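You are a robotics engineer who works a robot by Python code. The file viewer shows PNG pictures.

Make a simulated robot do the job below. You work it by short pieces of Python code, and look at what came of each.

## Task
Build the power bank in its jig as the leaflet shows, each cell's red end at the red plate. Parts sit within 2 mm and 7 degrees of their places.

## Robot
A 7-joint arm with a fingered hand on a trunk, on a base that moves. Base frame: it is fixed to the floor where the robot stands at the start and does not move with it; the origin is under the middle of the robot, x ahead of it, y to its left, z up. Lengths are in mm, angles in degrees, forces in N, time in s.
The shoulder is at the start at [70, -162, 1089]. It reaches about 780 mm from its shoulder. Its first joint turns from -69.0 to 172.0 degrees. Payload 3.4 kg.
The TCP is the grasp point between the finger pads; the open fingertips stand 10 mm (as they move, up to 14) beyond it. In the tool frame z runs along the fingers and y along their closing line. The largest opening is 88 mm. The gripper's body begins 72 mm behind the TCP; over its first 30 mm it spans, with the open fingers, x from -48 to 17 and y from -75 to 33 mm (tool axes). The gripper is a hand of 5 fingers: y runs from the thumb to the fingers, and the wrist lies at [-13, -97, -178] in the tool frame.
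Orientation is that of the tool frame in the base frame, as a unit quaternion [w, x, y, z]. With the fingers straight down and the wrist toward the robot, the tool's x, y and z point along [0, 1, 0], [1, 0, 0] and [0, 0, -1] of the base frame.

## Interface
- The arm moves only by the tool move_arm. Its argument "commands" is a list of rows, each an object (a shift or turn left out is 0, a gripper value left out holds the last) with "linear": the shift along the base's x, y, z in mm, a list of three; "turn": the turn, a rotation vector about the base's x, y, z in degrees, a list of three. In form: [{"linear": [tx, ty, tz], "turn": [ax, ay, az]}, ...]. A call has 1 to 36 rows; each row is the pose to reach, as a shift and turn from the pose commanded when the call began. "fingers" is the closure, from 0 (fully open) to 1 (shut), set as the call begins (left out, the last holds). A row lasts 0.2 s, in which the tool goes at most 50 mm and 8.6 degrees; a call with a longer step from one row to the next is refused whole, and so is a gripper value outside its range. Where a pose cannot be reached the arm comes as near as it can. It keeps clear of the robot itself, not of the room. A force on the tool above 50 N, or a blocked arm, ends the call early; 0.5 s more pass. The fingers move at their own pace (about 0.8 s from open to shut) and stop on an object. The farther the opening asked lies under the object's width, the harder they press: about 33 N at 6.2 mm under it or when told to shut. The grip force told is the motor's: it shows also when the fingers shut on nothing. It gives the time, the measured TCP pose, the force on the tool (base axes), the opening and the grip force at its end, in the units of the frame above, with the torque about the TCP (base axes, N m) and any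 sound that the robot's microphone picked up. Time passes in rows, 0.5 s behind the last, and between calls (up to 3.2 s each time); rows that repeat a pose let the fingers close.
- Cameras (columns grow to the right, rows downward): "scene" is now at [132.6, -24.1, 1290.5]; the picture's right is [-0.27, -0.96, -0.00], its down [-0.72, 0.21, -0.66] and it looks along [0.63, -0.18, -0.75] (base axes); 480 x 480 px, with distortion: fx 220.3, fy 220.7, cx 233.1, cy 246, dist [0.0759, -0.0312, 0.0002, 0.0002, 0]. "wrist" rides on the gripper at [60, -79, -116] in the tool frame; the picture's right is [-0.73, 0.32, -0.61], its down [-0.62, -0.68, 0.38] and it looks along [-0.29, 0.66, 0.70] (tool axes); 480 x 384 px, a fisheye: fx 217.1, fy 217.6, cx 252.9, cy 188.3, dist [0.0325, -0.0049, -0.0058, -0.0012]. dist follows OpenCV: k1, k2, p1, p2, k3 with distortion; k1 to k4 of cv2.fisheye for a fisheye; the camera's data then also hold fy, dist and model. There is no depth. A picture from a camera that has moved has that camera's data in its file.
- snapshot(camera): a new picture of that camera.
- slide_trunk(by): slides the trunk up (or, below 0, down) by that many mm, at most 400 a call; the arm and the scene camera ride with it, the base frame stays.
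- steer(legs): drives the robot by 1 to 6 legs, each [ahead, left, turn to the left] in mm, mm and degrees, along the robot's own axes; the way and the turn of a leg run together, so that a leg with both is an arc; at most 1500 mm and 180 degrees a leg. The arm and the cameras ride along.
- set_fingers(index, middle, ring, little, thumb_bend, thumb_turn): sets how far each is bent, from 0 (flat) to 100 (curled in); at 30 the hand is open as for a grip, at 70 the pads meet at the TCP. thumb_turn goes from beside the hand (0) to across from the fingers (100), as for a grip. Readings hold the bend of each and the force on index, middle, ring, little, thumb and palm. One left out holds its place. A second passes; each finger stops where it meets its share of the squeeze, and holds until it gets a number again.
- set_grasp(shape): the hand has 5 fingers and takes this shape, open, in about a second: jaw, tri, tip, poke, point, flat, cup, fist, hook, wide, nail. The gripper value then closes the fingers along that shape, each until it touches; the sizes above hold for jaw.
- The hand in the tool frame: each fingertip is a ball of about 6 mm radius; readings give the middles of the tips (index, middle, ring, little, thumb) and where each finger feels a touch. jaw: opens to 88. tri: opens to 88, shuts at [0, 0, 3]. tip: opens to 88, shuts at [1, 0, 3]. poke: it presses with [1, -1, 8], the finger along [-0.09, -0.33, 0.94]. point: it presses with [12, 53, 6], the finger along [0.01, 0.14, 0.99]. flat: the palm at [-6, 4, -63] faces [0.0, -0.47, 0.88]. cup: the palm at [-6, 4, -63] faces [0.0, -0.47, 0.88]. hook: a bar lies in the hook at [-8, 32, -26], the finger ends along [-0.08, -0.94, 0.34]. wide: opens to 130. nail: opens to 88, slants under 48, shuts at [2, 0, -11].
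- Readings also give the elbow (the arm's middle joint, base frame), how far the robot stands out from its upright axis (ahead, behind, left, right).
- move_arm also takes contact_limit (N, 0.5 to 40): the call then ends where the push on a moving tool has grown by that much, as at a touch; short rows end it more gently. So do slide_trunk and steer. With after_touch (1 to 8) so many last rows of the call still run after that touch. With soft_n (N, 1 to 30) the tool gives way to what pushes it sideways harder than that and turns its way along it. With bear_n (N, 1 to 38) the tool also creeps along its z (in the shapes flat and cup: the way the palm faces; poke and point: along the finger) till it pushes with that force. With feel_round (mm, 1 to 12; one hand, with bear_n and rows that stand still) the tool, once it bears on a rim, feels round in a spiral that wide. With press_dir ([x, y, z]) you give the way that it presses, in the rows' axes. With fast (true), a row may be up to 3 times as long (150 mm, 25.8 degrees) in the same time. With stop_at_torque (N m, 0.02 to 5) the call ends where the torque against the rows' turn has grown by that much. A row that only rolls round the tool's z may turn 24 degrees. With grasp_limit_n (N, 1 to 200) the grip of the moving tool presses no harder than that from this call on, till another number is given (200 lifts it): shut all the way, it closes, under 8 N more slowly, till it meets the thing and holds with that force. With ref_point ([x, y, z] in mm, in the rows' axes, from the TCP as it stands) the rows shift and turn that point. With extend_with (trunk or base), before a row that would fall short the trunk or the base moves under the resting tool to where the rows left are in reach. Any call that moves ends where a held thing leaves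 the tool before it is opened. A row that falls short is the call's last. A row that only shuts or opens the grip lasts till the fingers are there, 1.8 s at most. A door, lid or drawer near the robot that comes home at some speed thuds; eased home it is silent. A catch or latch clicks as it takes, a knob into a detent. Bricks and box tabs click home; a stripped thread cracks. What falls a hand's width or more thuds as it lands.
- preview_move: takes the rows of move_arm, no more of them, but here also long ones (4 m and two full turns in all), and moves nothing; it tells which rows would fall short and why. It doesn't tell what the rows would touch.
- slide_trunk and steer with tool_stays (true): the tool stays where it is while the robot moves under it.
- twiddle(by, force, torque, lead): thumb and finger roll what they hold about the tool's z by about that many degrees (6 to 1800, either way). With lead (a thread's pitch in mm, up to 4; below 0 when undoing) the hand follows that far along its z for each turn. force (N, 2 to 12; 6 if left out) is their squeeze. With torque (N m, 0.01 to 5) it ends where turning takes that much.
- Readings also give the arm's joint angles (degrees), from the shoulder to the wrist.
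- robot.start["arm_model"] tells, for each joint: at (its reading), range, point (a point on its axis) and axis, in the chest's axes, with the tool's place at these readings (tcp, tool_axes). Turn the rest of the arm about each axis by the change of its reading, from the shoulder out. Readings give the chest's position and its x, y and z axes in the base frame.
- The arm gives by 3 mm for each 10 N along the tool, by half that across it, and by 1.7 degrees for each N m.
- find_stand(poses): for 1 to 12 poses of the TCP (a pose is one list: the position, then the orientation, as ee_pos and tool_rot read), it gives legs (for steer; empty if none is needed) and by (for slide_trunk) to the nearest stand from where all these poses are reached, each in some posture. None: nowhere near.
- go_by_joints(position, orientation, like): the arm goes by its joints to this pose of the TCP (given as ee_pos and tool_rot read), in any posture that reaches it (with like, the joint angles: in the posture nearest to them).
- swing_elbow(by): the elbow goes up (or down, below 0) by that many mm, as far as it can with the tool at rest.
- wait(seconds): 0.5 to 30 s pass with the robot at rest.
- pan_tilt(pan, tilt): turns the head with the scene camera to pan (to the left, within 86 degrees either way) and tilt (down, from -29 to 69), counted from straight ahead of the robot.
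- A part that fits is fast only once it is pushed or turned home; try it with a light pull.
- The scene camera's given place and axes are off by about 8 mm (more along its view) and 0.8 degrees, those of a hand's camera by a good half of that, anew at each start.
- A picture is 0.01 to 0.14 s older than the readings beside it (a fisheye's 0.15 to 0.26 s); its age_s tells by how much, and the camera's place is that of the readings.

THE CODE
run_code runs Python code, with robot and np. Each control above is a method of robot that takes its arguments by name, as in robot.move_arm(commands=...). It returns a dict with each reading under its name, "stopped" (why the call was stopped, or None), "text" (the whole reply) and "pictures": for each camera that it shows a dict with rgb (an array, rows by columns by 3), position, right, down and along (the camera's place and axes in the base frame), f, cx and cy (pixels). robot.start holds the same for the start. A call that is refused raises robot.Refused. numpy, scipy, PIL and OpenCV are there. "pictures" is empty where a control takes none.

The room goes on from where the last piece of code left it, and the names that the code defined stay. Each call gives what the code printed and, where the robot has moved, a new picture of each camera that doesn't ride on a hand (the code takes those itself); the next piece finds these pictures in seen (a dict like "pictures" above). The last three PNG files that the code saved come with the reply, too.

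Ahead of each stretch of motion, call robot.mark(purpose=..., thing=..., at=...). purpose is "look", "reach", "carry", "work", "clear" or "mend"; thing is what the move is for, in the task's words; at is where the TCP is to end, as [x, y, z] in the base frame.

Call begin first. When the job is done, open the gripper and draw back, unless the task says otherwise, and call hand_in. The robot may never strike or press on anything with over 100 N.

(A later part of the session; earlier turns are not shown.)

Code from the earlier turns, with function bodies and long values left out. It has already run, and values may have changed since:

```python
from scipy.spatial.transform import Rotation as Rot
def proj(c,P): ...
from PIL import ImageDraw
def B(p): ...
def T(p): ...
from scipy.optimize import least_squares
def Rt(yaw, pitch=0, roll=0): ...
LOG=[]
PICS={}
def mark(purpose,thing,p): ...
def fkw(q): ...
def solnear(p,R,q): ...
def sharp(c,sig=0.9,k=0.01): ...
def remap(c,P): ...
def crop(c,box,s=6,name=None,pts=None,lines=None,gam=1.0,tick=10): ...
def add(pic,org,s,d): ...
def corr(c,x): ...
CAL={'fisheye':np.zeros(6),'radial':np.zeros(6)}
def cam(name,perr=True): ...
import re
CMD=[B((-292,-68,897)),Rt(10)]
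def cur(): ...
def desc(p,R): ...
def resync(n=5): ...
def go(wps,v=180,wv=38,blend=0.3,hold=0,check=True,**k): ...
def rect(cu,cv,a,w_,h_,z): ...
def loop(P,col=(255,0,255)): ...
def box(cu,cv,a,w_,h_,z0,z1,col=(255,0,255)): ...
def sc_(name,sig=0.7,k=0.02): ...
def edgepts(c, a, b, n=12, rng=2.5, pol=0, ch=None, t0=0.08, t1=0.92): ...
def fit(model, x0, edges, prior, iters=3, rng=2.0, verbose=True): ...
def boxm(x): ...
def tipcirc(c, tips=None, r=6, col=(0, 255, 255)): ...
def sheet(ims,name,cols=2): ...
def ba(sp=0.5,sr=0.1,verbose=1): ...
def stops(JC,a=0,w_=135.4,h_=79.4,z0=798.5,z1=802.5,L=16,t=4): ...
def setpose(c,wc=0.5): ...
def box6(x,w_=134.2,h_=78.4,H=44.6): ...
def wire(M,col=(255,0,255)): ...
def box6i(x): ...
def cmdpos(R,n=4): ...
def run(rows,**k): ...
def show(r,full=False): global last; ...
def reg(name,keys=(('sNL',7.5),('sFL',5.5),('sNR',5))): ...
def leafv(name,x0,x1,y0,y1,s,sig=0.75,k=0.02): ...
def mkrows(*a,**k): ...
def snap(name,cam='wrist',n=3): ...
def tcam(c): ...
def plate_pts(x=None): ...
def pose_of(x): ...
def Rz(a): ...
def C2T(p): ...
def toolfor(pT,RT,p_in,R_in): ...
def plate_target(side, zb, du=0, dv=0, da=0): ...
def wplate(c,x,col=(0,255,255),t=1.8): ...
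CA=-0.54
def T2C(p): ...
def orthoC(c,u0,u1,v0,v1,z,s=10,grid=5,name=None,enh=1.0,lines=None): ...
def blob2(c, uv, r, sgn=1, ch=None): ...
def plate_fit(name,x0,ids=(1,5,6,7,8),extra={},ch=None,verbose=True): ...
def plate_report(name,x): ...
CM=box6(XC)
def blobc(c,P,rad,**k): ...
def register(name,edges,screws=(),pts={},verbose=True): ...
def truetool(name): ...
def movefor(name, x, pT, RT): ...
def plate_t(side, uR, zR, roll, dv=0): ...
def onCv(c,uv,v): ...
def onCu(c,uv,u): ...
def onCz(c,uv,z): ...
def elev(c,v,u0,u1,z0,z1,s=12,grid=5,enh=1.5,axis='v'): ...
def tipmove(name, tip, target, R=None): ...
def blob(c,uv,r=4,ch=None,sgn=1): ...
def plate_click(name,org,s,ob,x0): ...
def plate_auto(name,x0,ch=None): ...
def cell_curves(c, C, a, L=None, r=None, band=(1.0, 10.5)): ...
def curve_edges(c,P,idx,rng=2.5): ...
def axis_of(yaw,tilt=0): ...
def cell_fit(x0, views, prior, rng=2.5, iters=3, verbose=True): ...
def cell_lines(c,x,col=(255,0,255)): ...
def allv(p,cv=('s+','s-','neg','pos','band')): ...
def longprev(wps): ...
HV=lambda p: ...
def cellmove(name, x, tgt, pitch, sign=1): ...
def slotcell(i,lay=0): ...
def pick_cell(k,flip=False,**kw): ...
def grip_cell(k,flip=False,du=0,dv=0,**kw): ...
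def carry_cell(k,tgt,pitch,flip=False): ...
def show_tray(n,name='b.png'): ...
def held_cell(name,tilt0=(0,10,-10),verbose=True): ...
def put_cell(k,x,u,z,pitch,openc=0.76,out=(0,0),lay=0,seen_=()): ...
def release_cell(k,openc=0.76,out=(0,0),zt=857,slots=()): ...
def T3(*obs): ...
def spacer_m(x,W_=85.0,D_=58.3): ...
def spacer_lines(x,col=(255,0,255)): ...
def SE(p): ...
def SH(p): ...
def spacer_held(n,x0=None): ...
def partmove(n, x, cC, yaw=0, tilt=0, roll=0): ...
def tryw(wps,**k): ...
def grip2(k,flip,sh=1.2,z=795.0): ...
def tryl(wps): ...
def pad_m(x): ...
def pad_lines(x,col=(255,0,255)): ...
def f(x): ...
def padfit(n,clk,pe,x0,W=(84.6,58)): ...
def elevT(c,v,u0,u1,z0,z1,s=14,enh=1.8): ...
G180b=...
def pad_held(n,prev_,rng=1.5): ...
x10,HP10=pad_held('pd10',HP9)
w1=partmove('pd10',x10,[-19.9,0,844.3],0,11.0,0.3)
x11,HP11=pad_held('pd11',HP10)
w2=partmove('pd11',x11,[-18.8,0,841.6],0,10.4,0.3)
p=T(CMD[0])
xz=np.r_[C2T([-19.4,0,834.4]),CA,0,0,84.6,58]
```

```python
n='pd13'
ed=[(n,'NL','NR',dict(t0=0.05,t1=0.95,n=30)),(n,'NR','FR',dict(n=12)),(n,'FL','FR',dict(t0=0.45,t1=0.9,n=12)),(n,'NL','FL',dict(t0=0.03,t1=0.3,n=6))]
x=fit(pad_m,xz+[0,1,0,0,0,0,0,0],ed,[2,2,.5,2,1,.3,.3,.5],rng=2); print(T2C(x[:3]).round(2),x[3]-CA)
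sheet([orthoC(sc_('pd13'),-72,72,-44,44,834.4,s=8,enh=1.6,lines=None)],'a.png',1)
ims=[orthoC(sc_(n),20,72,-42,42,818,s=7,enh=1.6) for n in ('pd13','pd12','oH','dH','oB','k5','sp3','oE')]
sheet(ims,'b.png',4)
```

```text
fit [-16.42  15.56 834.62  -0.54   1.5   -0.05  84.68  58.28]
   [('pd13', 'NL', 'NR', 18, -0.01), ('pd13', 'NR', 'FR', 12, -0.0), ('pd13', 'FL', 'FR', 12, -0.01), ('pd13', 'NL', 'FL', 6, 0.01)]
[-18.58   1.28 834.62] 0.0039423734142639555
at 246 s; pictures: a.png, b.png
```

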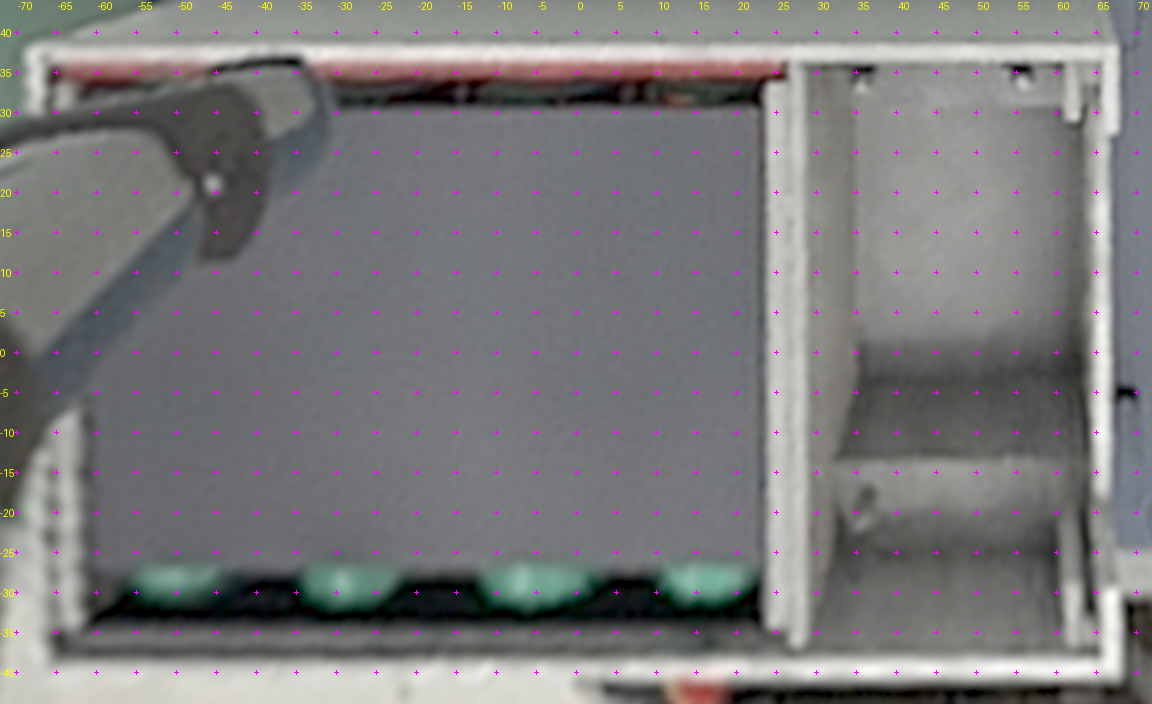

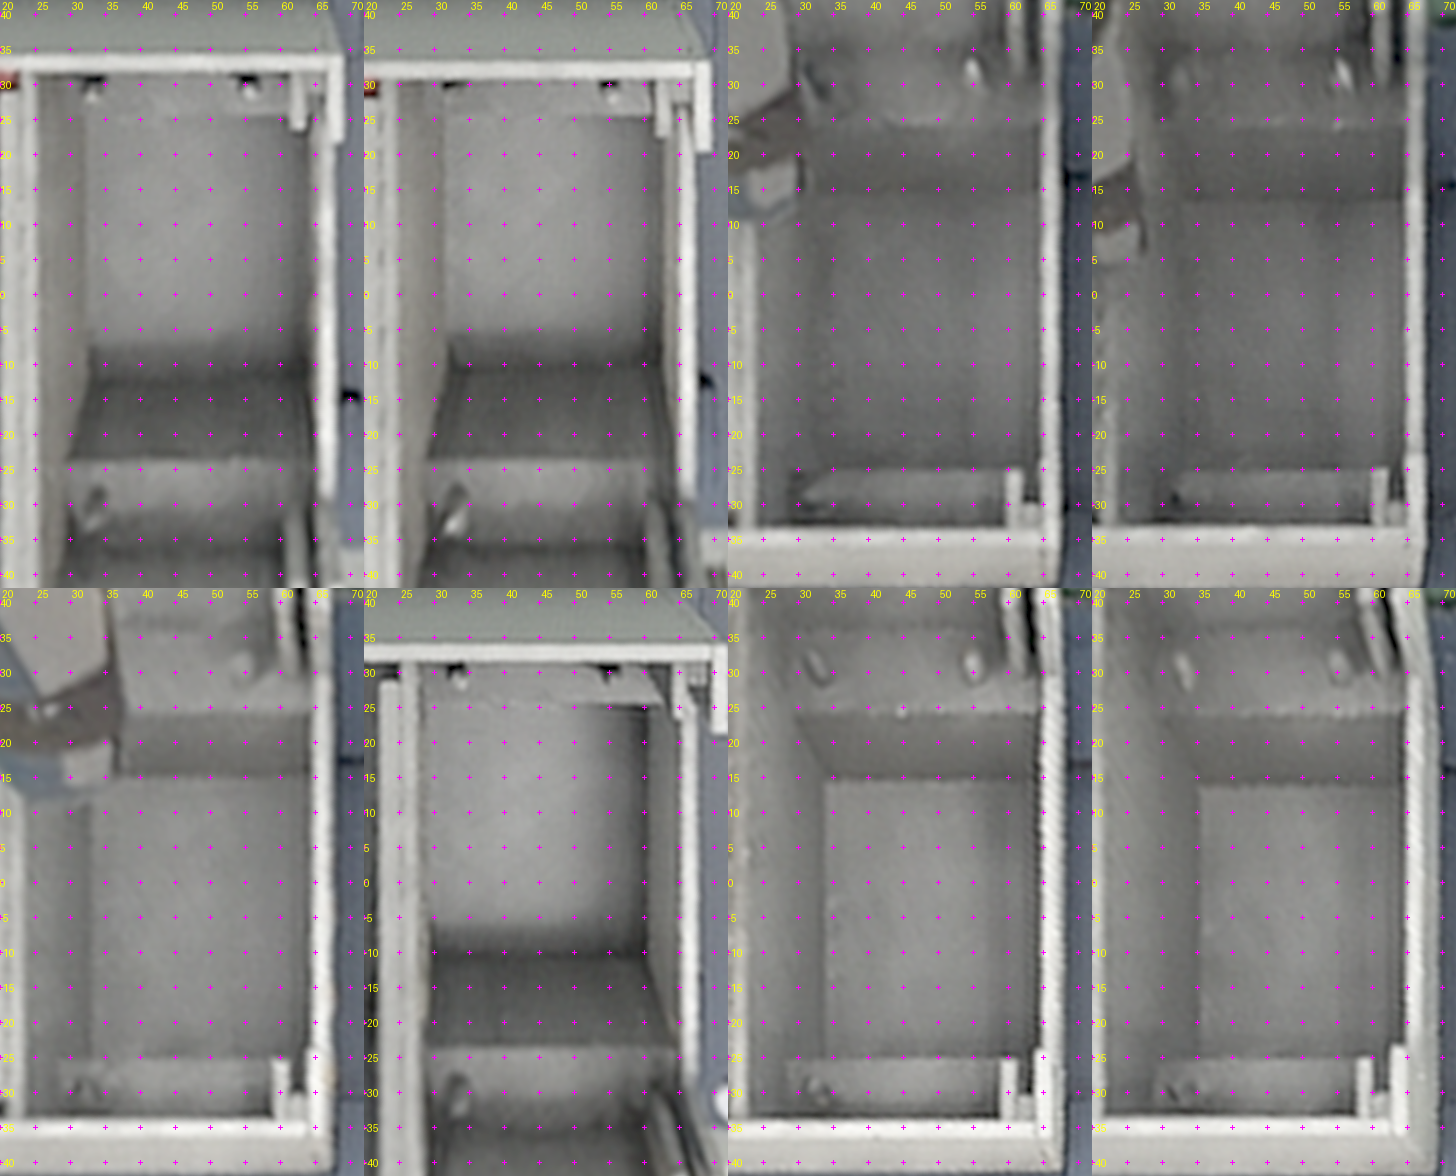

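```python
tg=C2T([-19.5,1.5,842.5]); mark('work','pad',tg)
r=go([(tg+[0,0.6,7],Rt(179.5,0,0))],v=50,wv=25,fingers=0.62)
r=go([(tg,None)],v=12,contact_limit=2)
snap('pd14'); register('pd14',G180b,('sNR','sFL','sFR'))
def pad_in(n,x0=None):
    ed=[(n,'NL','NR',dict(t0=0.62,t1=0.97,n=16)),(n,'NL','NR',dict(t0=0.03,t1=0.22,n=8)),(n,'NR','FR',dict(n=12)),(n,'FL','FR',dict(t0=0.55,t1=0.9,n=12))]
    x=fit(pad_m,xz+[0.3,1,0,0,0,0,0,0] if x0 is None else x0,ed,[2,2,.2,2,.05,.05,.1,.2],rng=2); print('pad',T2C(x[:3]).round(2),round(x[3]-CA,2)); return x
x14=pad_in('pd14')
orthoC(sc_('pd14'),-72,72,-44,44,834.4,s=8,enh=1.6,name='a.png')
```

```text
t 246.8 [-16.6  17.1 849.8] yaw 179.8 p 0.3 r 0.3 F [-0.8  1.2  0.7] gap 33.4 gf 0.0 ff [0.1, 0.0, 0.1, 0.0, 0.0, 0.0] q [39, 68, -88, 100, -81, 62, 61]
t 248.4 [-17.2  16.7 844.4] yaw 179.7 p 0.5 r 0.3 F [-0.   0.1  1.6] gap 33.6 gf 0.0 ff [0.2, 0.0, 0.0, 0.0, 1.1, 0.0] q [38, 67, -88, 99, -81, 62, 60]
    touch: [-, -, -, -, [2.8, -26.2, 9.6]]
    stopped in row 5: the force on the tool changed by as much as was asked; the commanded pose now lies on the row's line, as far along as the tool got
    cmd [-17.3  15.9 844.1] yaw 179.5 p -0.0 r 0.0
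pd14 cam-implied tool [-18.6  14.9 844.4] yaw 179.7 p 0.3 r 0.2 | cmd [-17.3  15.9 844.1] yaw 179.5 p -0.0 r 0.0
pd14 reg [-0.74  0.21  0.11  0.17  0.05 -0.06] ['sFL', 'sFR'] n 44 rms 0.4 tool [-17.5  16.6 843.6] yaw 179.6 p 0.5 r 0.3
fit [-16.76  15.46 834.49  -0.4   -0.    -0.01  84.6   58.37]
   [('pd14', 'NL', 'NR', 9, -0.03), ('pd14', 'NL', 'NR', 3, -0.5), ('pd14', 'NR', 'FR', 12, -0.01), ('pd14', 'FL', 'FR', 12, 0.12)]
pad [-18.92   1.19 834.49] 0.14
at 248 s; pictures: scene, a.png
```

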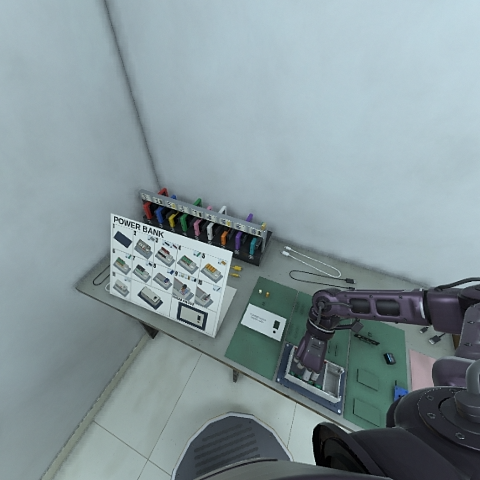

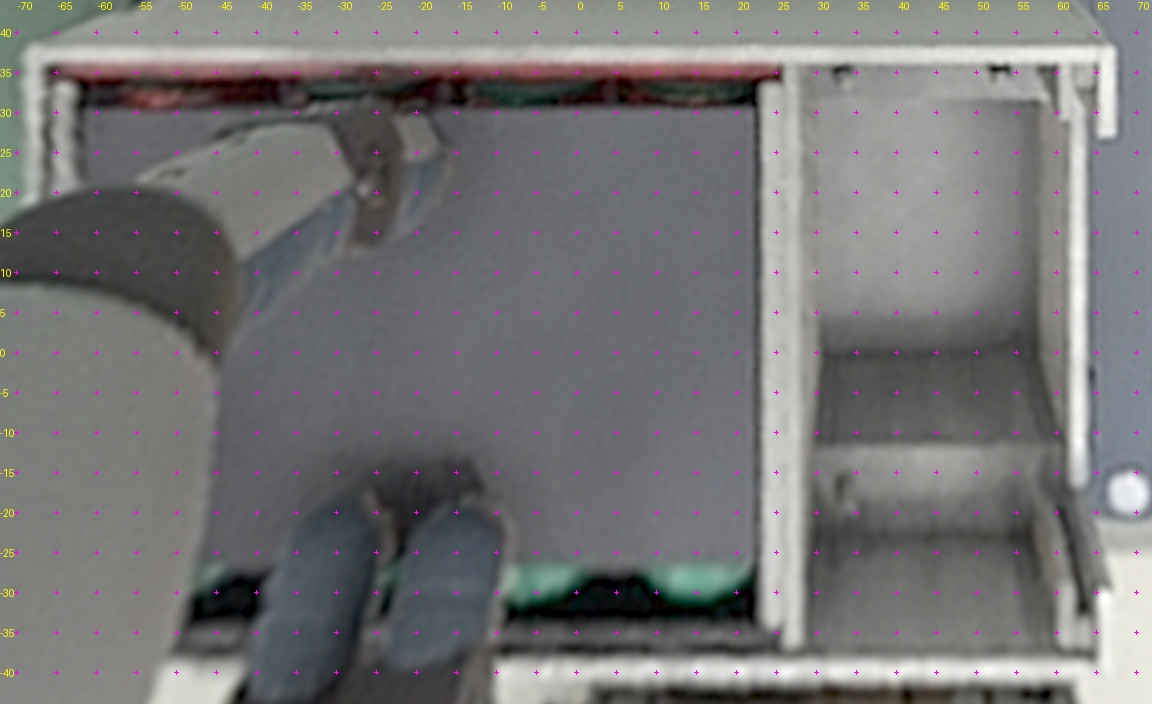

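```python
p=T(CMD[0])
r=go([(p+[0,0,-0.9],None),(p+[-0.2,-1.8,-0.9],None)],v=5,blend=0,hold=1)
snap('pd15'); register('pd15',G180b,('sNR','sFL','sFR'))
x15=pad_in('pd15')
orthoC(sc_('pd15'),-72,72,-44,44,834.4,s=8,enh=1.6,name='a.png')
```

```text
t 249.7 [-17.3  14.6 842.9] yaw 179.7 p 0.3 r 0.2 F [0.  0.  1.8] gap 33.9 gf 0.1 ff [0.1, 0.1, 0.1, 0.0, 1.1, 0.0] q [38, 67, -88, 100, -81, 62, 61]
    touch: [-, -, -, -, [3.2, -27.0, 8.9]]
pd15 cam-implied tool [-17.8  12.8 844.6] yaw 179.7 p 0.3 r 0.3 | cmd [-17.5  14.1 843.2] yaw 179.5 p -0.0 r 0.0
pd15 reg [ 0.3   0.33 -0.08  0.18  0.04  0.05] ['sNR', 'sFL', 'sFR'] n 44 rms 0.31 tool [-18.1  14.4 843.6] yaw 179.6 p 0.4 r 0.2
fit [-16.59  15.15 834.5   -0.34   0.    -0.01  84.6   58.51]
   [('pd15', 'NL', 'NR', 10, -0.05), ('pd15', 'NL', 'NR', 4, -0.63), ('pd15', 'NR', 'FR', 12, -0.01), ('pd15', 'FL', 'FR', 12, 0.07)]
pad [-18.75   0.87 834.5 ] 0.2
at 250 s; pictures: scene, a.png
```

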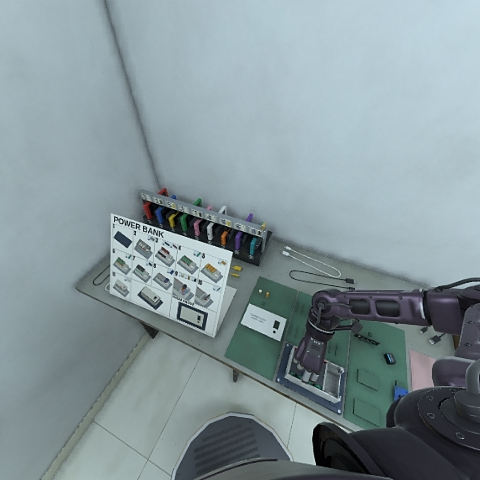

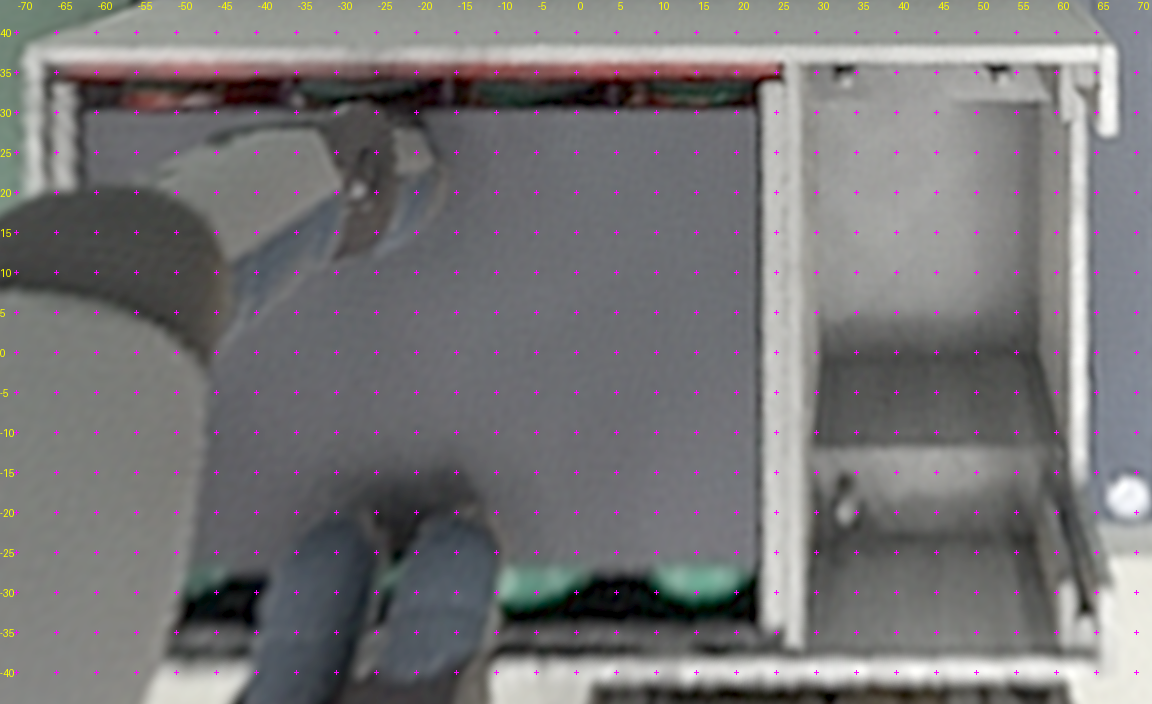

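```python
p=T(CMD[0])
r=go([(p+[0,0,-1.0],None),(p+[0,-1.4,-1.0],None)],v=5,blend=0,hold=1)
snap('pd16'); register('pd16',G180b,('sNR','sFL','sFR'))
x16=pad_in('pd16')
orthoC(sc_('pd16'),-72,72,-44,44,834.4,s=8,enh=1.6,name='a.png')
```

```text
t 251.0 [-17.6  13.2 843.6] yaw 179.7 p 0.3 r 0.2 F [ 0.6 -0.1  3.9] gap 35.1 gf 0.1 ff [4.1, 0.1, 0.0, 0.0, 0.1, 0.1] q [38, 67, -88, 100, -81, 61, 61]
    touch: [[9.2, 23.1, 10.0], -, -, -, -]
pd16 cam-implied tool [-18.   12.  843.2] yaw 179.7 p 0.4 r 0.3 | cmd [-17.5  12.7 842.2] yaw 179.5 p -0.0 r 0.0
pd16 reg [ 0.19 -0.15 -0.19  0.25  0.06  0.01] ['sNR', 'sFL', 'sFR'] n 45 rms 0.37 tool [-18.   13.2 843.4] yaw 179.6 p 0.5 r 0.2
fit [-16.65  15.08 834.49  -0.53  -0.    -0.01  84.6   58.29]
   [('pd16', 'NL', 'NR', 9, -0.29), ('pd16', 'NL', 'NR', 3, -0.31), ('pd16', 'NR', 'FR', 12, -0.01), ('pd16', 'FL', 'FR', 12, 0.07)]
pad [-18.81   0.8  834.49] 0.01
at 251 s; pictures: scene, a.png
```

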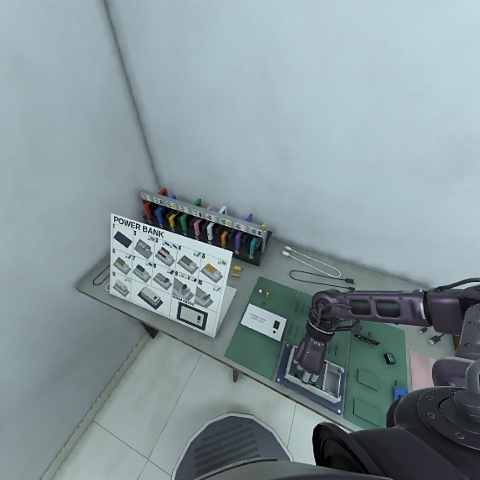

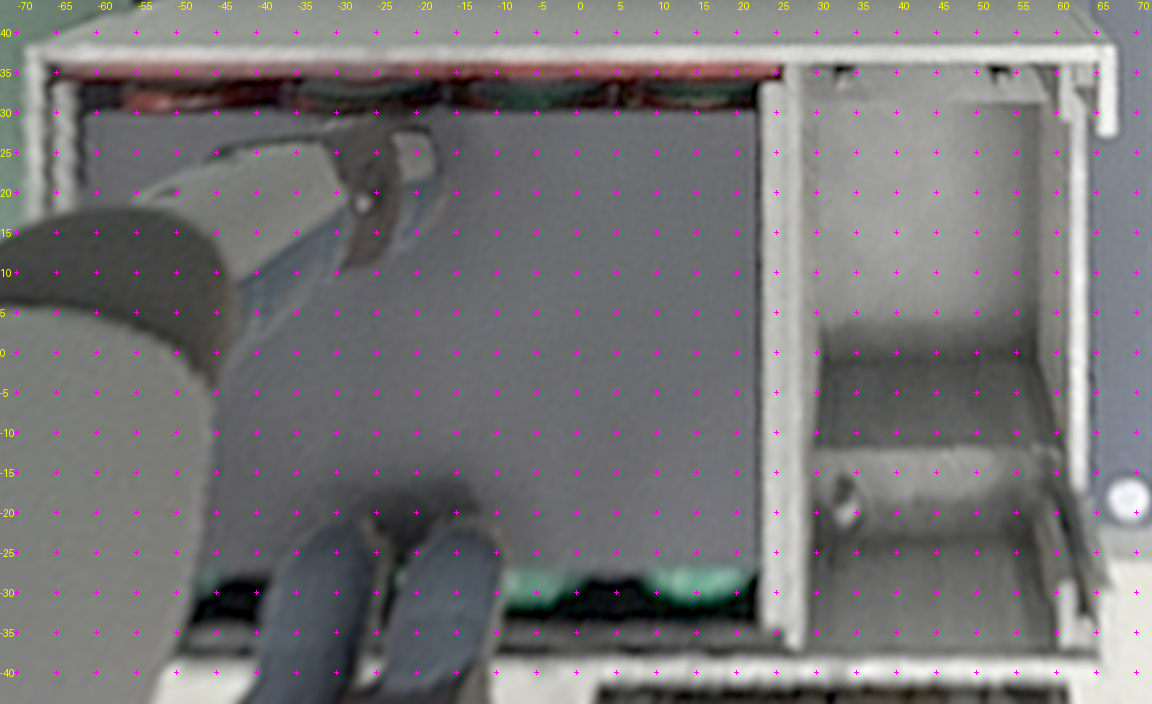

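```python
p=T(CMD[0])
r=go([(p+[0,-1.5,0.1],None)],v=5,blend=0,hold=1)
snap('pd17'); register('pd17',G180b,('sNR','sFL','sFR'))
x17=pad_in('pd17')
orthoC(sc_('pd17'),-72,72,-44,44,834.4,s=8,enh=1.6,name='a.png')
```

```text
t 252.2 [-17.2  12.  844.6] yaw 179.7 p 0.1 r 0.2 F [-0.5  0.2  5.6] gap 34.6 gf 0.0 ff [4.0, 1.2, 0.1, 0.1, 0.0, 0.1] q [38, 67, -88, 100, -81, 61, 61]
    touch: [[10.2, 23.4, 9.5], [-10.3, 21.3, 10.2], -, -, -]
pd17 cam-implied tool [-19.   11.7 842.9] yaw 179.7 p 0.2 r 0.2 | cmd [-17.5  11.2 842.3] yaw 179.5 p -0.0 r 0.0
pd17 reg [ 0.09 -0.57  0.17  0.21  0.06  0.  ] ['sFL', 'sFR'] n 45 rms 0.41 tool [-17.9  11.7 843.7] yaw 179.6 p 0.4 r 0.2
fit [-16.64  15.08 834.48  -0.67  -0.01  -0.01  84.6   58.23]
   [('pd17', 'NL', 'NR', 9, -0.19), ('pd17', 'NL', 'NR', 3, 0.1), ('pd17', 'NR', 'FR', 12, -0.02), ('pd17', 'FL', 'FR', 12, 0.01)]
pad [-18.8    0.8  834.48] -0.13
at 252 s; pictures: scene, a.png
```

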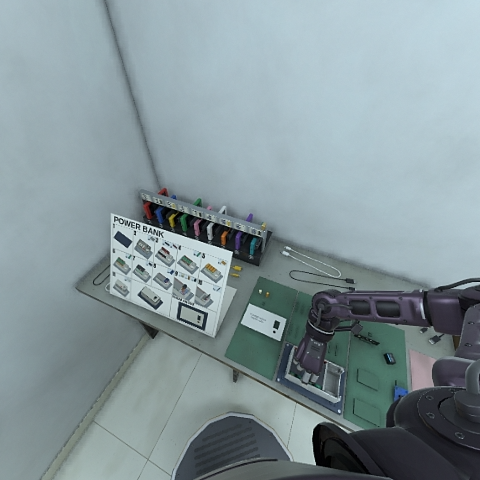

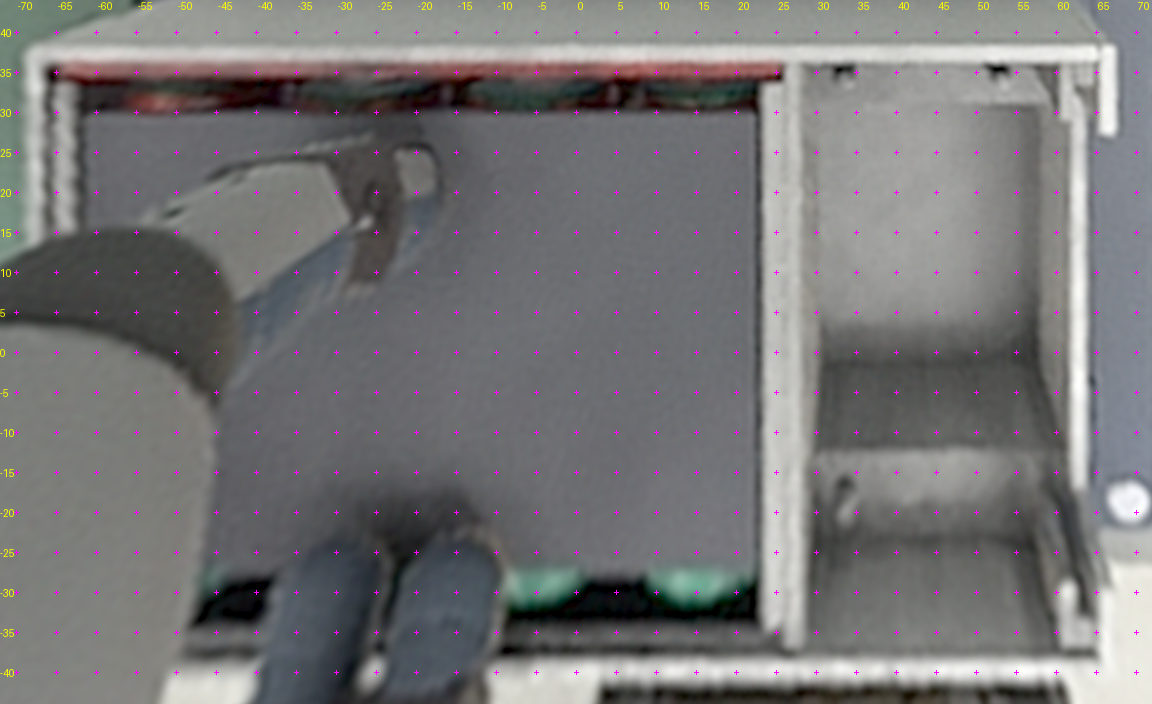

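```python
print(last['fingertips']); p=T(CMD[0])
r=go([(p+[0,-1.6,0.0],None)],v=5,blend=0,hold=1); print(r['fingertips'])
snap('pd18'); register('pd18',G180b,('sNR','sFL','sFR'))
x18=pad_in('pd18')
orthoC(sc_('pd18'),-72,72,-44,44,834.4,s=8,enh=1.6,name='a.png')
```

```text
[[6.9, 22.1, 2.9], [-6.7, 22.0, 3.1], [-21.5, -6.0, -46.7], [-31.2, -6.9, -52.1], [-0.5, -23.2, 2.5]]
t 253.2 [-18.6  10.  843.1] yaw 179.7 p 0.4 r 0.1 F [0.1 0.6 4.5] gap 33.4 gf 0.0 ff [1.3, 0.8, 0.0, 0.1, 2.7, 0.0] q [38, 67, -88, 100, -82, 61, 62]
    touch: [[10.9, 24.6, 10.4], [-11.3, 22.5, 9.5], -, -, [2.9, -27.1, 10.3]]
[[7.1, 23.2, 2.1], [-7.4, 22.8, 2.2], [-21.5, -6.0, -46.7], [-31.2, -6.9, -52.1], [0.1, -23.9, 3.3]]
pd18 cam-implied tool [-17.7   9.8 843.7] yaw 179.6 p 0.4 r 0.4 | cmd [-17.5   9.6 842.3] yaw 179.5 p -0.0 r 0.0
pd18 reg [-0.06 -0.18 -0.46  0.09  0.04 -0.05] ['sNR', 'sFL', 'sFR'] n 44 rms 0.32 tool [-17.9  10.3 843.5] yaw 179.6 p 0.4 r 0.3
fit [-16.68  14.71 834.47  -0.44  -0.    -0.    84.6   58.17]
   [('pd18', 'NL', 'NR', 9, -0.08), ('pd18', 'NL', 'NR', 3, -0.09), ('pd18', 'NR', 'FR', 12, 0.01), ('pd18', 'FL', 'FR', 12, 0.02)]
pad [-18.83   0.44 834.47] 0.1
at 253 s; pictures: scene, a.png
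```

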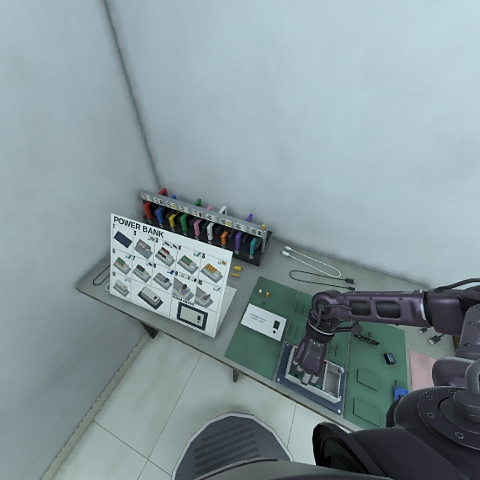

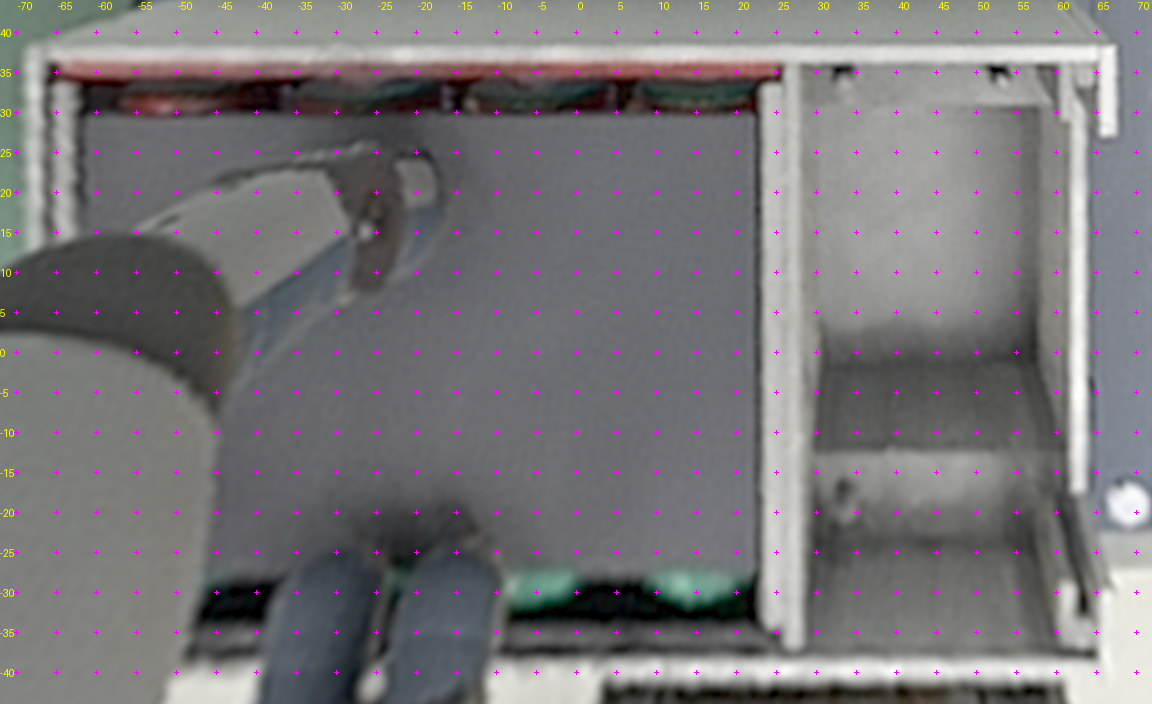

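```python
def around(n,P,half=45,s=8,gam=1.4,lines=None,pts=None):
    c=sc_(n); uv=proj(c,B(np.array(P,float)))[0]; x0,y0=int(uv[0]-half),int(uv[1]-half)
    im=crop(c,(x0,y0,x0+2*half,y0+2*half),s,gam=gam,lines=lines,pts=pts); ImageDraw.Draw(im).text((60,30),n,fill=(255,0,0)); return im
sheet([around(n,(225,50,792),48,7.5) for n in ('pd2','pd9','sp1','sp2')],'a.png',2)
```

```text
at 253 s; pictures: a.png
```

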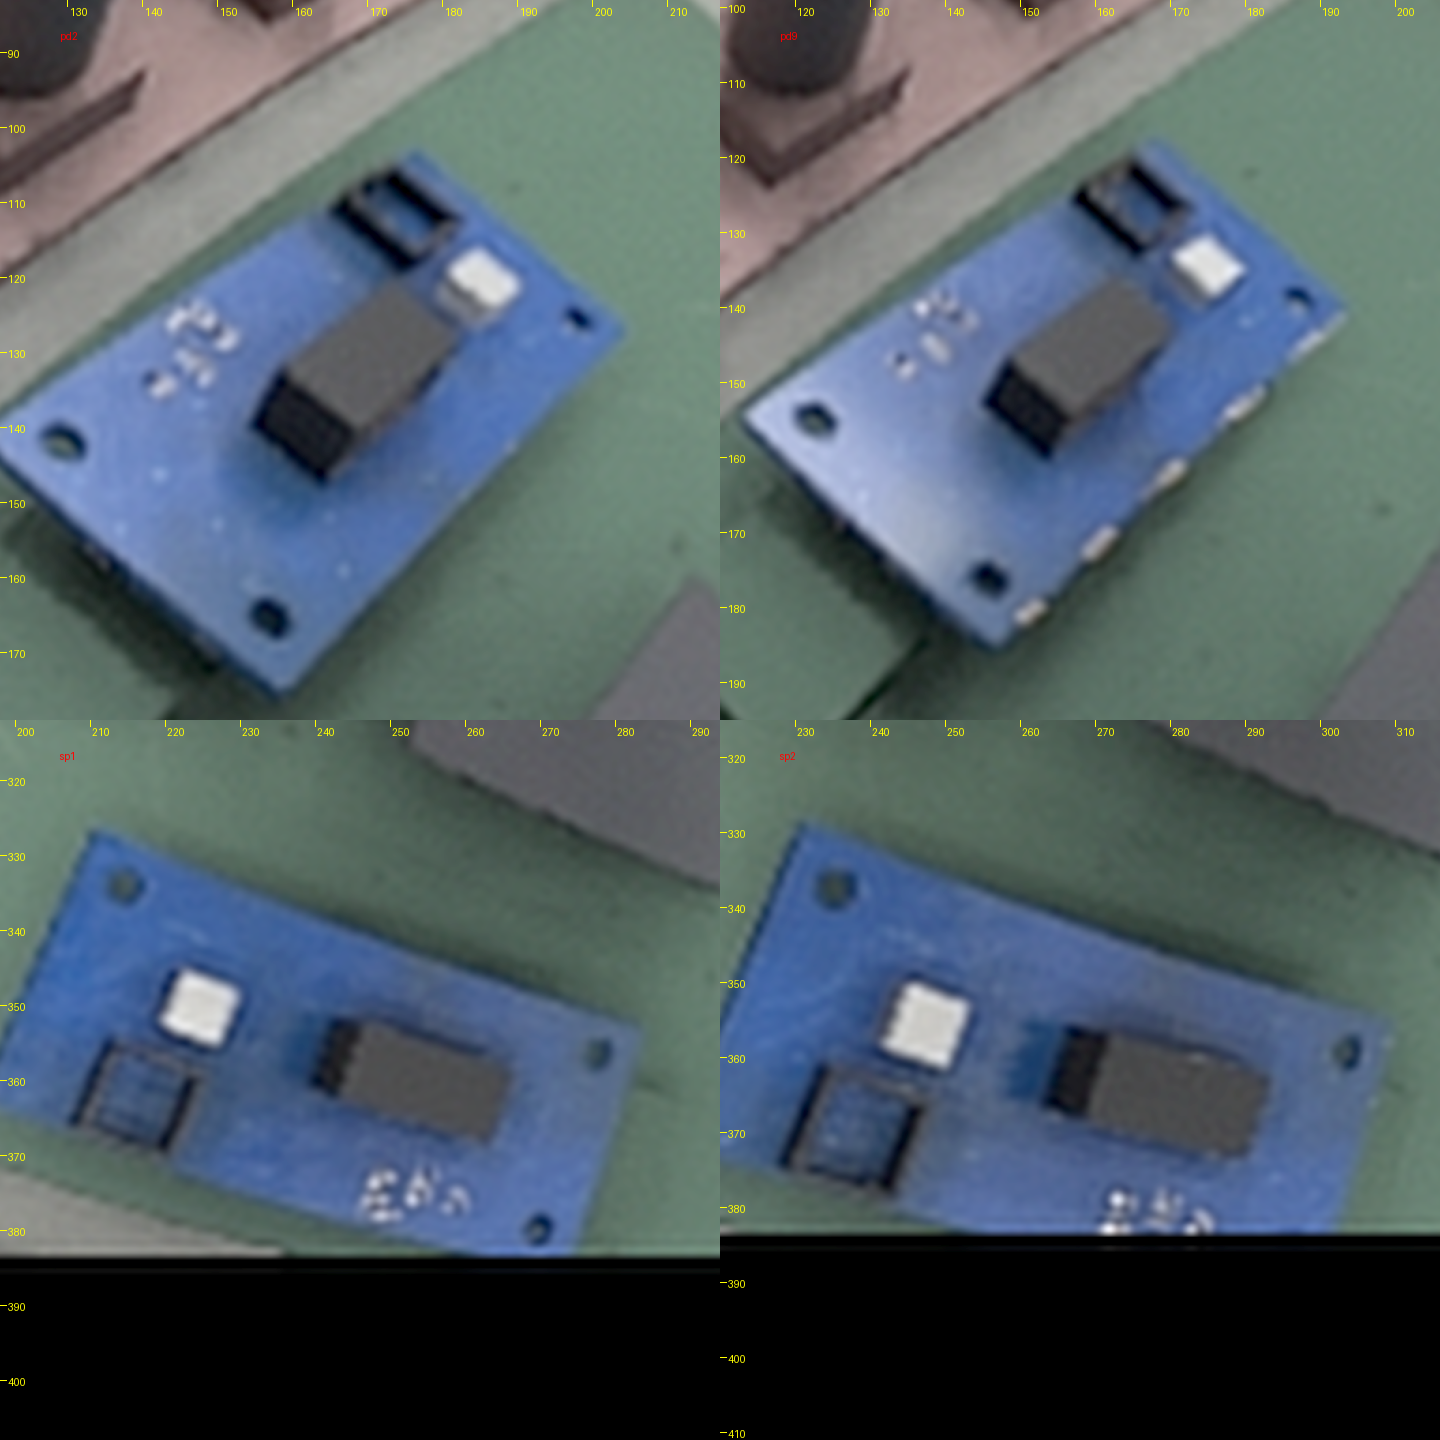

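```python
ORG={'pd2':(121,83),'pd9':(110,99),'sp1':(198,312),'sp2':(220,315)}
BO={'hFR':{'pd2':(63,441),'pd9':(95,420),'sp1':(538,509)},
'hFL':{'pd2':(268,617),'pd9':(269,578),'sp1':(597,333),'sp2':(627,332)},
'hNL':{'pd2':(578,319),'pd9':(578,298),'sp1':(124,167),'sp2':(115,169)},
'NL':{'pd2':(627,329),'pd9':(628,308),'sp1':(92,107),'sp2':(81,100)},
'NR':{'pd2':(417,148),'pd9':(432,137)},
'FL':{'pd2':(281,698),'pd9':(280,647),'sp1':(642,305),'sp2':(675,303)},
'FR':{'pd9':(18,412)},
'kFR':{'pd2':(285,365),'pd9':(289,356),'sp1':(491,428),'sp2':(527,440)},
'kFL':{'pd2':(358,427),'pd9':(349,408),'sp1':(513,352),'sp2':(552,355)},
'kNL':{'pd2':(463,336),'pd9':(456,323),'sp1':(365,299),'sp2':(387,311)},
'kNR':{'pd2':(396,282),'pd9':(398,275),'sp1':(343,375),'sp2':(365,398)},
'kbFL':{'pd2':(322,485),'pd9':(326,459)},'kbFR':{'pd2':(251,421),'pd9':(265,403)},'kbNL':{'sp1':(334,301),'sp2':(347,306)},'kbNR':{'sp1':(311,369),'sp2':(326,388)},
'w':{'pd2':(484,276),'pd9':(489,264),'sp1':(200,288),'sp2':(204,305)},
'wNL':{'pd2':(522,285),'pd9':(527,270),'sp1':(180,247),'sp2':(183,260)},'wFR':{'pd2':(446,269),'pd9':(452,258),'sp1':(222,328),'sp2':(227,350)},
'fNL':{'pd2':(463,220),'pd9':(473,206),'sp1':(112,321),'sp2':(103,341)},'fFL':{'pd2':(408,256),'pd9':(421,238),'sp1':(206,350),'sp2':(208,375)},
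'fNR':{'pd2':(392,164),'pd9':(410,156),'sp1':(78,404),'sp2':(66,446)},'fFR':{'pd2':(335,198),'pd9':(357,190),'sp1':(172,432),'sp2':(176,475)}}
def board_m(x,g):
    R=Rot.from_euler('ZYX',x[3:6],degrees=True).as_matrix(); W_,L_,hu0,hu1,hv,ku,kv,kw,kl,kh,wu,wv,ww,wh,fu,fv,fw,fh=g; d={}
    S4=dict(NL=(-1,-1),NR=(1,-1),FR=(1,1),FL=(-1,1))
    for n,(a,b) in S4.items():
        d[n]=[a*W_/2,b*L_/2,0]; d['b'+n]=[a*W_/2,b*L_/2,-1.6]; d['k'+n]=[ku+a*kw/2,kv+b*kl/2,kh]; d['kb'+n]=[ku+a*kw/2,kv+b*kl/2,0]
        d['w'+n]=[wu+a*ww/2,wv+b*ww/2,wh]; d['f'+n]=[fu+a*fw/2,fv+b*fw/2,fh]
    d.update(hNL=[hu0,-hv,-.4],hFL=[hu0,hv,-.4],hFR=[hu1,hv,-.4],w=[wu,wv,wh],k=[ku,kv,kh],f=[fu,fv,fh])
    return {k:x[:3]+R@np.array(v,float) for k,v in d.items()}
views=list(ORG)
def f(z):
    M=board_m(z[:6],z[6:24]); r=[]
    for i,n in enumerate(views):
        e=z[24+6*i:30+6*i]; c=corr(PICS[n],CAL['fisheye']+e); r+=[e[:3]/0.9,e[3:]/0.15]
        for k,o in BO.items():
            if n in o: r.append((proj(c,B(M[k]))[0]-(np.array(ORG[n])+np.array(o[n])/7.5))/0.4)
    return np.concatenate(r)
g0=[30,70,-11,11,30,-1,5,9,19,8,-1,-17,6.5,3,10,-19,10,3]
o=least_squares(f,np.r_[225,50,790,0,0,8,g0,np.zeros(24)],loss='soft_l1'); xb=o.x[:6]; GB=o.x[6:24]
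print(xb.round(2)); print(dict(zip('W L hu0 hu1 hv ku kv kw kl kh wu wv ww wh fu fv fw fh'.split(),GB.round(1)))); print(o.x[24:].reshape(4,6).round(2),np.sqrt(np.mean(o.fun**2)))
print({k:v.round(1).tolist() for k,v in board_m(xb,GB).items() if k in ('NL','NR','FR','FL','k','w','f')})
```

```text
[226.11  49.44 791.26   0.11  -0.48  10.91]
{'W': np.float64(31.4), 'L': np.float64(70.4), 'hu0': np.float64(-10.9), 'hu1': np.float64(11.0), 'hv': np.float64(29.9), 'ku': np.float64(-2.1), 'kv': np.float64(5.9), 'kw': np.float64(8.1), 'kl': np.float64(18.3), 'kh': np.float64(7.6), 'wu': np.float64(-2.0), 'wv': np.float64(-19.1), 'ww': np.float64(6.6), 'wh': np.float64(3.6), 'fu': np.float64(9.1), 'fv': np.float64(-20.6), 'fw': np.float64(10.0), 'fh': np.float64(2.1)}
[[ 0.25 -0.72 -0.59 -0.05 -0.01 -0.02]
 [-1.08  0.87  1.4   0.09  0.04 -0.02]
 [ 0.64 -0.83 -0.85 -0.   -0.09  0.04]
 [-0.18  0.28  0.47 -0.06  0.07 -0.  ]] 0.8874233498354
{'NL': [210.6, 14.8, 784.5], 'NR': [241.9, 14.9, 784.7], 'FR': [241.7, 84.0, 798.1], 'FL': [210.3, 84.0, 797.8], 'w': [224.1, 30.0, 791.2], 'k': [224.0, 53.8, 799.8], 'f': [235.3, 28.8, 789.5]}
at 253 s; pictures: none, as the robot has not moved
```

```python
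for t in LOG:
    if 'shape: tri' not in t: print([l for l in t.split('\n') if l.startswith(('finger_gap','fingertips','shape','bend'))])
ims=[around(n,C2T([46,v,820]),26,13,gam=1.5) for n,v in (('oH',30),('oE',30),('sp3',30),('pd18',-30),('pd13',-30),('pd13',30))]
sheet(ims,'a.png',3)
```

```text
['finger_gap: 87.5', 'shape: jaw', 'bend: [30.0, 30.0, 30.0, 30.0, 30.0, 97.0]', 'fingertips: [[4.9, 49.0, 2.2], [-8.3, 50.3, 2.8], [-23.4, 50.5, 0.5], [-36.0, 47.5, -16.7], [0.6, -50.1, 0.8]]']
at 253 s; pictures: none, as the robot has not moved
```

```python
ims=[around(n,C2T([46,v,820]),26,10,gam=1.5) for n,v in (('oH',30),('oE',30),('sp3',30),('pd18',-30),('pd13',-30),('pd13',30))]
sheet(ims,'b.png',3); print(ims[0].size, len(LOG), set(re.findall('shape: (\w+)',' '.join(LOG))))
```

```text
code145:2: SyntaxWarning: invalid escape sequence '\w'
  sheet(ims,'b.png',3); print(ims[0].size, len(LOG), set(re.findall('shape: (\w+)',' '.join(LOG))))
(520, 520) 124 {'tri', 'jaw'}
at 253 s; pictures: b.png
```

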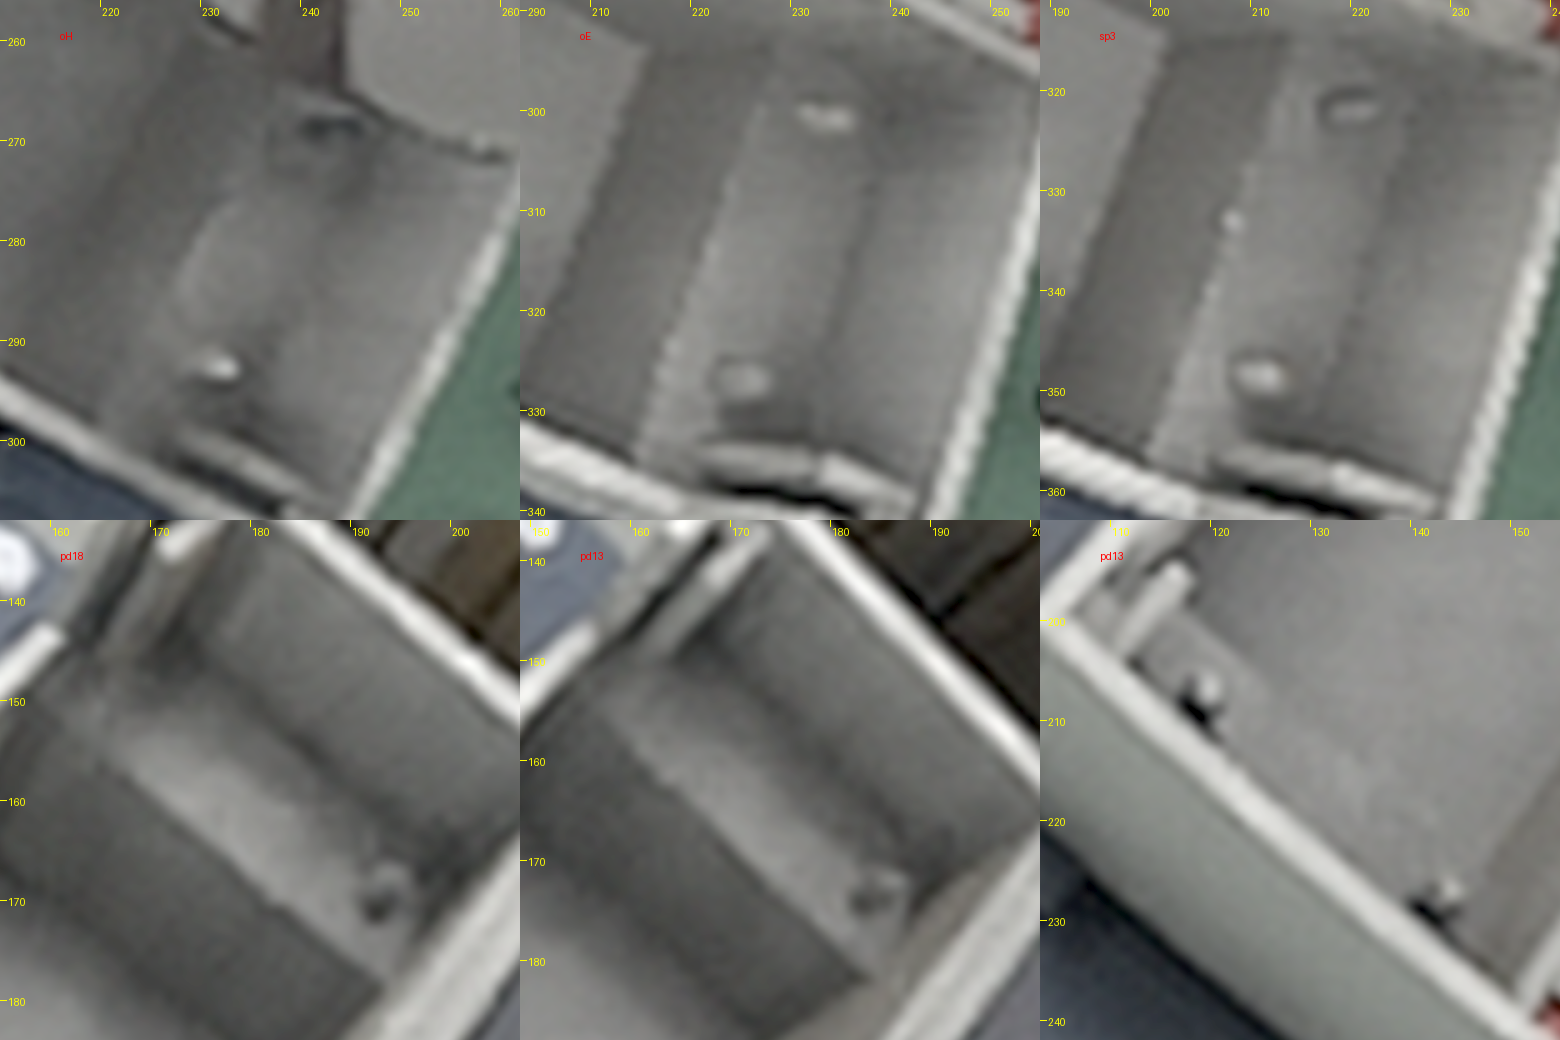

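```python
p=T(CMD[0]); mark('clear','pad',p+[10,4,26])
r=go([(p+[0,0,6],None,30),(p+[10,4,26],None,80)],blend=0.1)
snap('pd19'); register('pd19',G180b,('sNR','sFL','sFR')); x19=pad_in('pd19')
r=robot.set_grasp(shape='tip'); show(r); print(r['fingertips'],r['bend'])
snap('t0'); 
orthoC(sc_('pd19'),-72,72,-44,44,834.4,s=8,enh=1.6,name='a.png')
crop(sc_('t0'),(140,110,400,330),4,'b.png',lines=tipcirc(cam('t0'),r=4.7),gam=1.5)
bw=board_m(xb,GB); K=bw['k']; print(K)
for yw,pi in ((180,10.9),(0,-10.9)):
    print(yw,tryl([((120,40,868),Rt((180+yw)/2,pi/2)),(K+[0,-6,35],Rt(yw,pi)),(K+[0,0,2],Rt(yw,pi)),(K+[0,0,60],Rt(yw,pi)),(C2T([41.5,5.9,858]),Rt(yw,0)),(C2T([41.5,5.9,828]),Rt(yw,0))]))
```

```text
t 254.3 [ -6.2  14.2 868.5] yaw 179.7 p 0.4 r 0.1 F [ 0.4 -0.1 -0.6] gap 32.6 gf 0.1 ff [0.0, 0.1, 0.1, 0.1, 0.1, 0.0] q [39, 72, -87, 105, -81, 63, 62]
pd19 cam-implied tool [ -7.3  12.  867.5] yaw 179.7 p 0.3 r 0.3 | cmd [ -7.5  13.6 868.3] yaw 179.5 p -0.0 r 0.0
pd19 reg [-0.58  1.13  2.71  0.14  0.05  0.02] ['sNR', 'sFL', 'sFR'] n 43 rms 0.36 tool [ -7.9  12.8 865.2] yaw 179.6 p 0.5 r 0.1
fit [-16.66  14.63 834.48  -0.16   0.    -0.01  84.6   58.45]
   [('pd19', 'NL', 'NR', 8, 0.08), ('pd19', 'NL', 'NR', 5, -1.11), ('pd19', 'NR', 'FR', 12, 0.02), ('pd19', 'FL', 'FR', 12, 0.12)]
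pad [-18.82   0.36 834.48] 0.38
t 255.2 [ -6.3  14.4 868.3] yaw 179.7 p 0.4 r 0.1 F [ 0.4  0.5 -0.1] gap 78.7 gf 0.1 ff [0.1, 0.0, 0.1, 0.0, 0.0, 0.0] q [39, 71, -87, 105, -81, 63, 62]
[[1.5, 45.3, 2.9], [-8.0, -2.6, -37.0], [-21.5, -6.0, -46.7], [-31.2, -6.9, -52.1], [-0.2, -48.9, 1.7]] [32.0, 91.0, 95.0, 96.0, 35.0, 98.0]
t0 cam-implied tool [ -7.5  12.2 867.3] yaw 179.7 p 0.3 r 0.3 | cmd [ -7.5  13.6 868.3] yaw 179.5 p -0.0 r 0.0
[223.98142996  53.75928635 799.80327308]
180 every row is in reach
0 every row is in reach
at 255 s; pictures: scene, a.png, b.png
```

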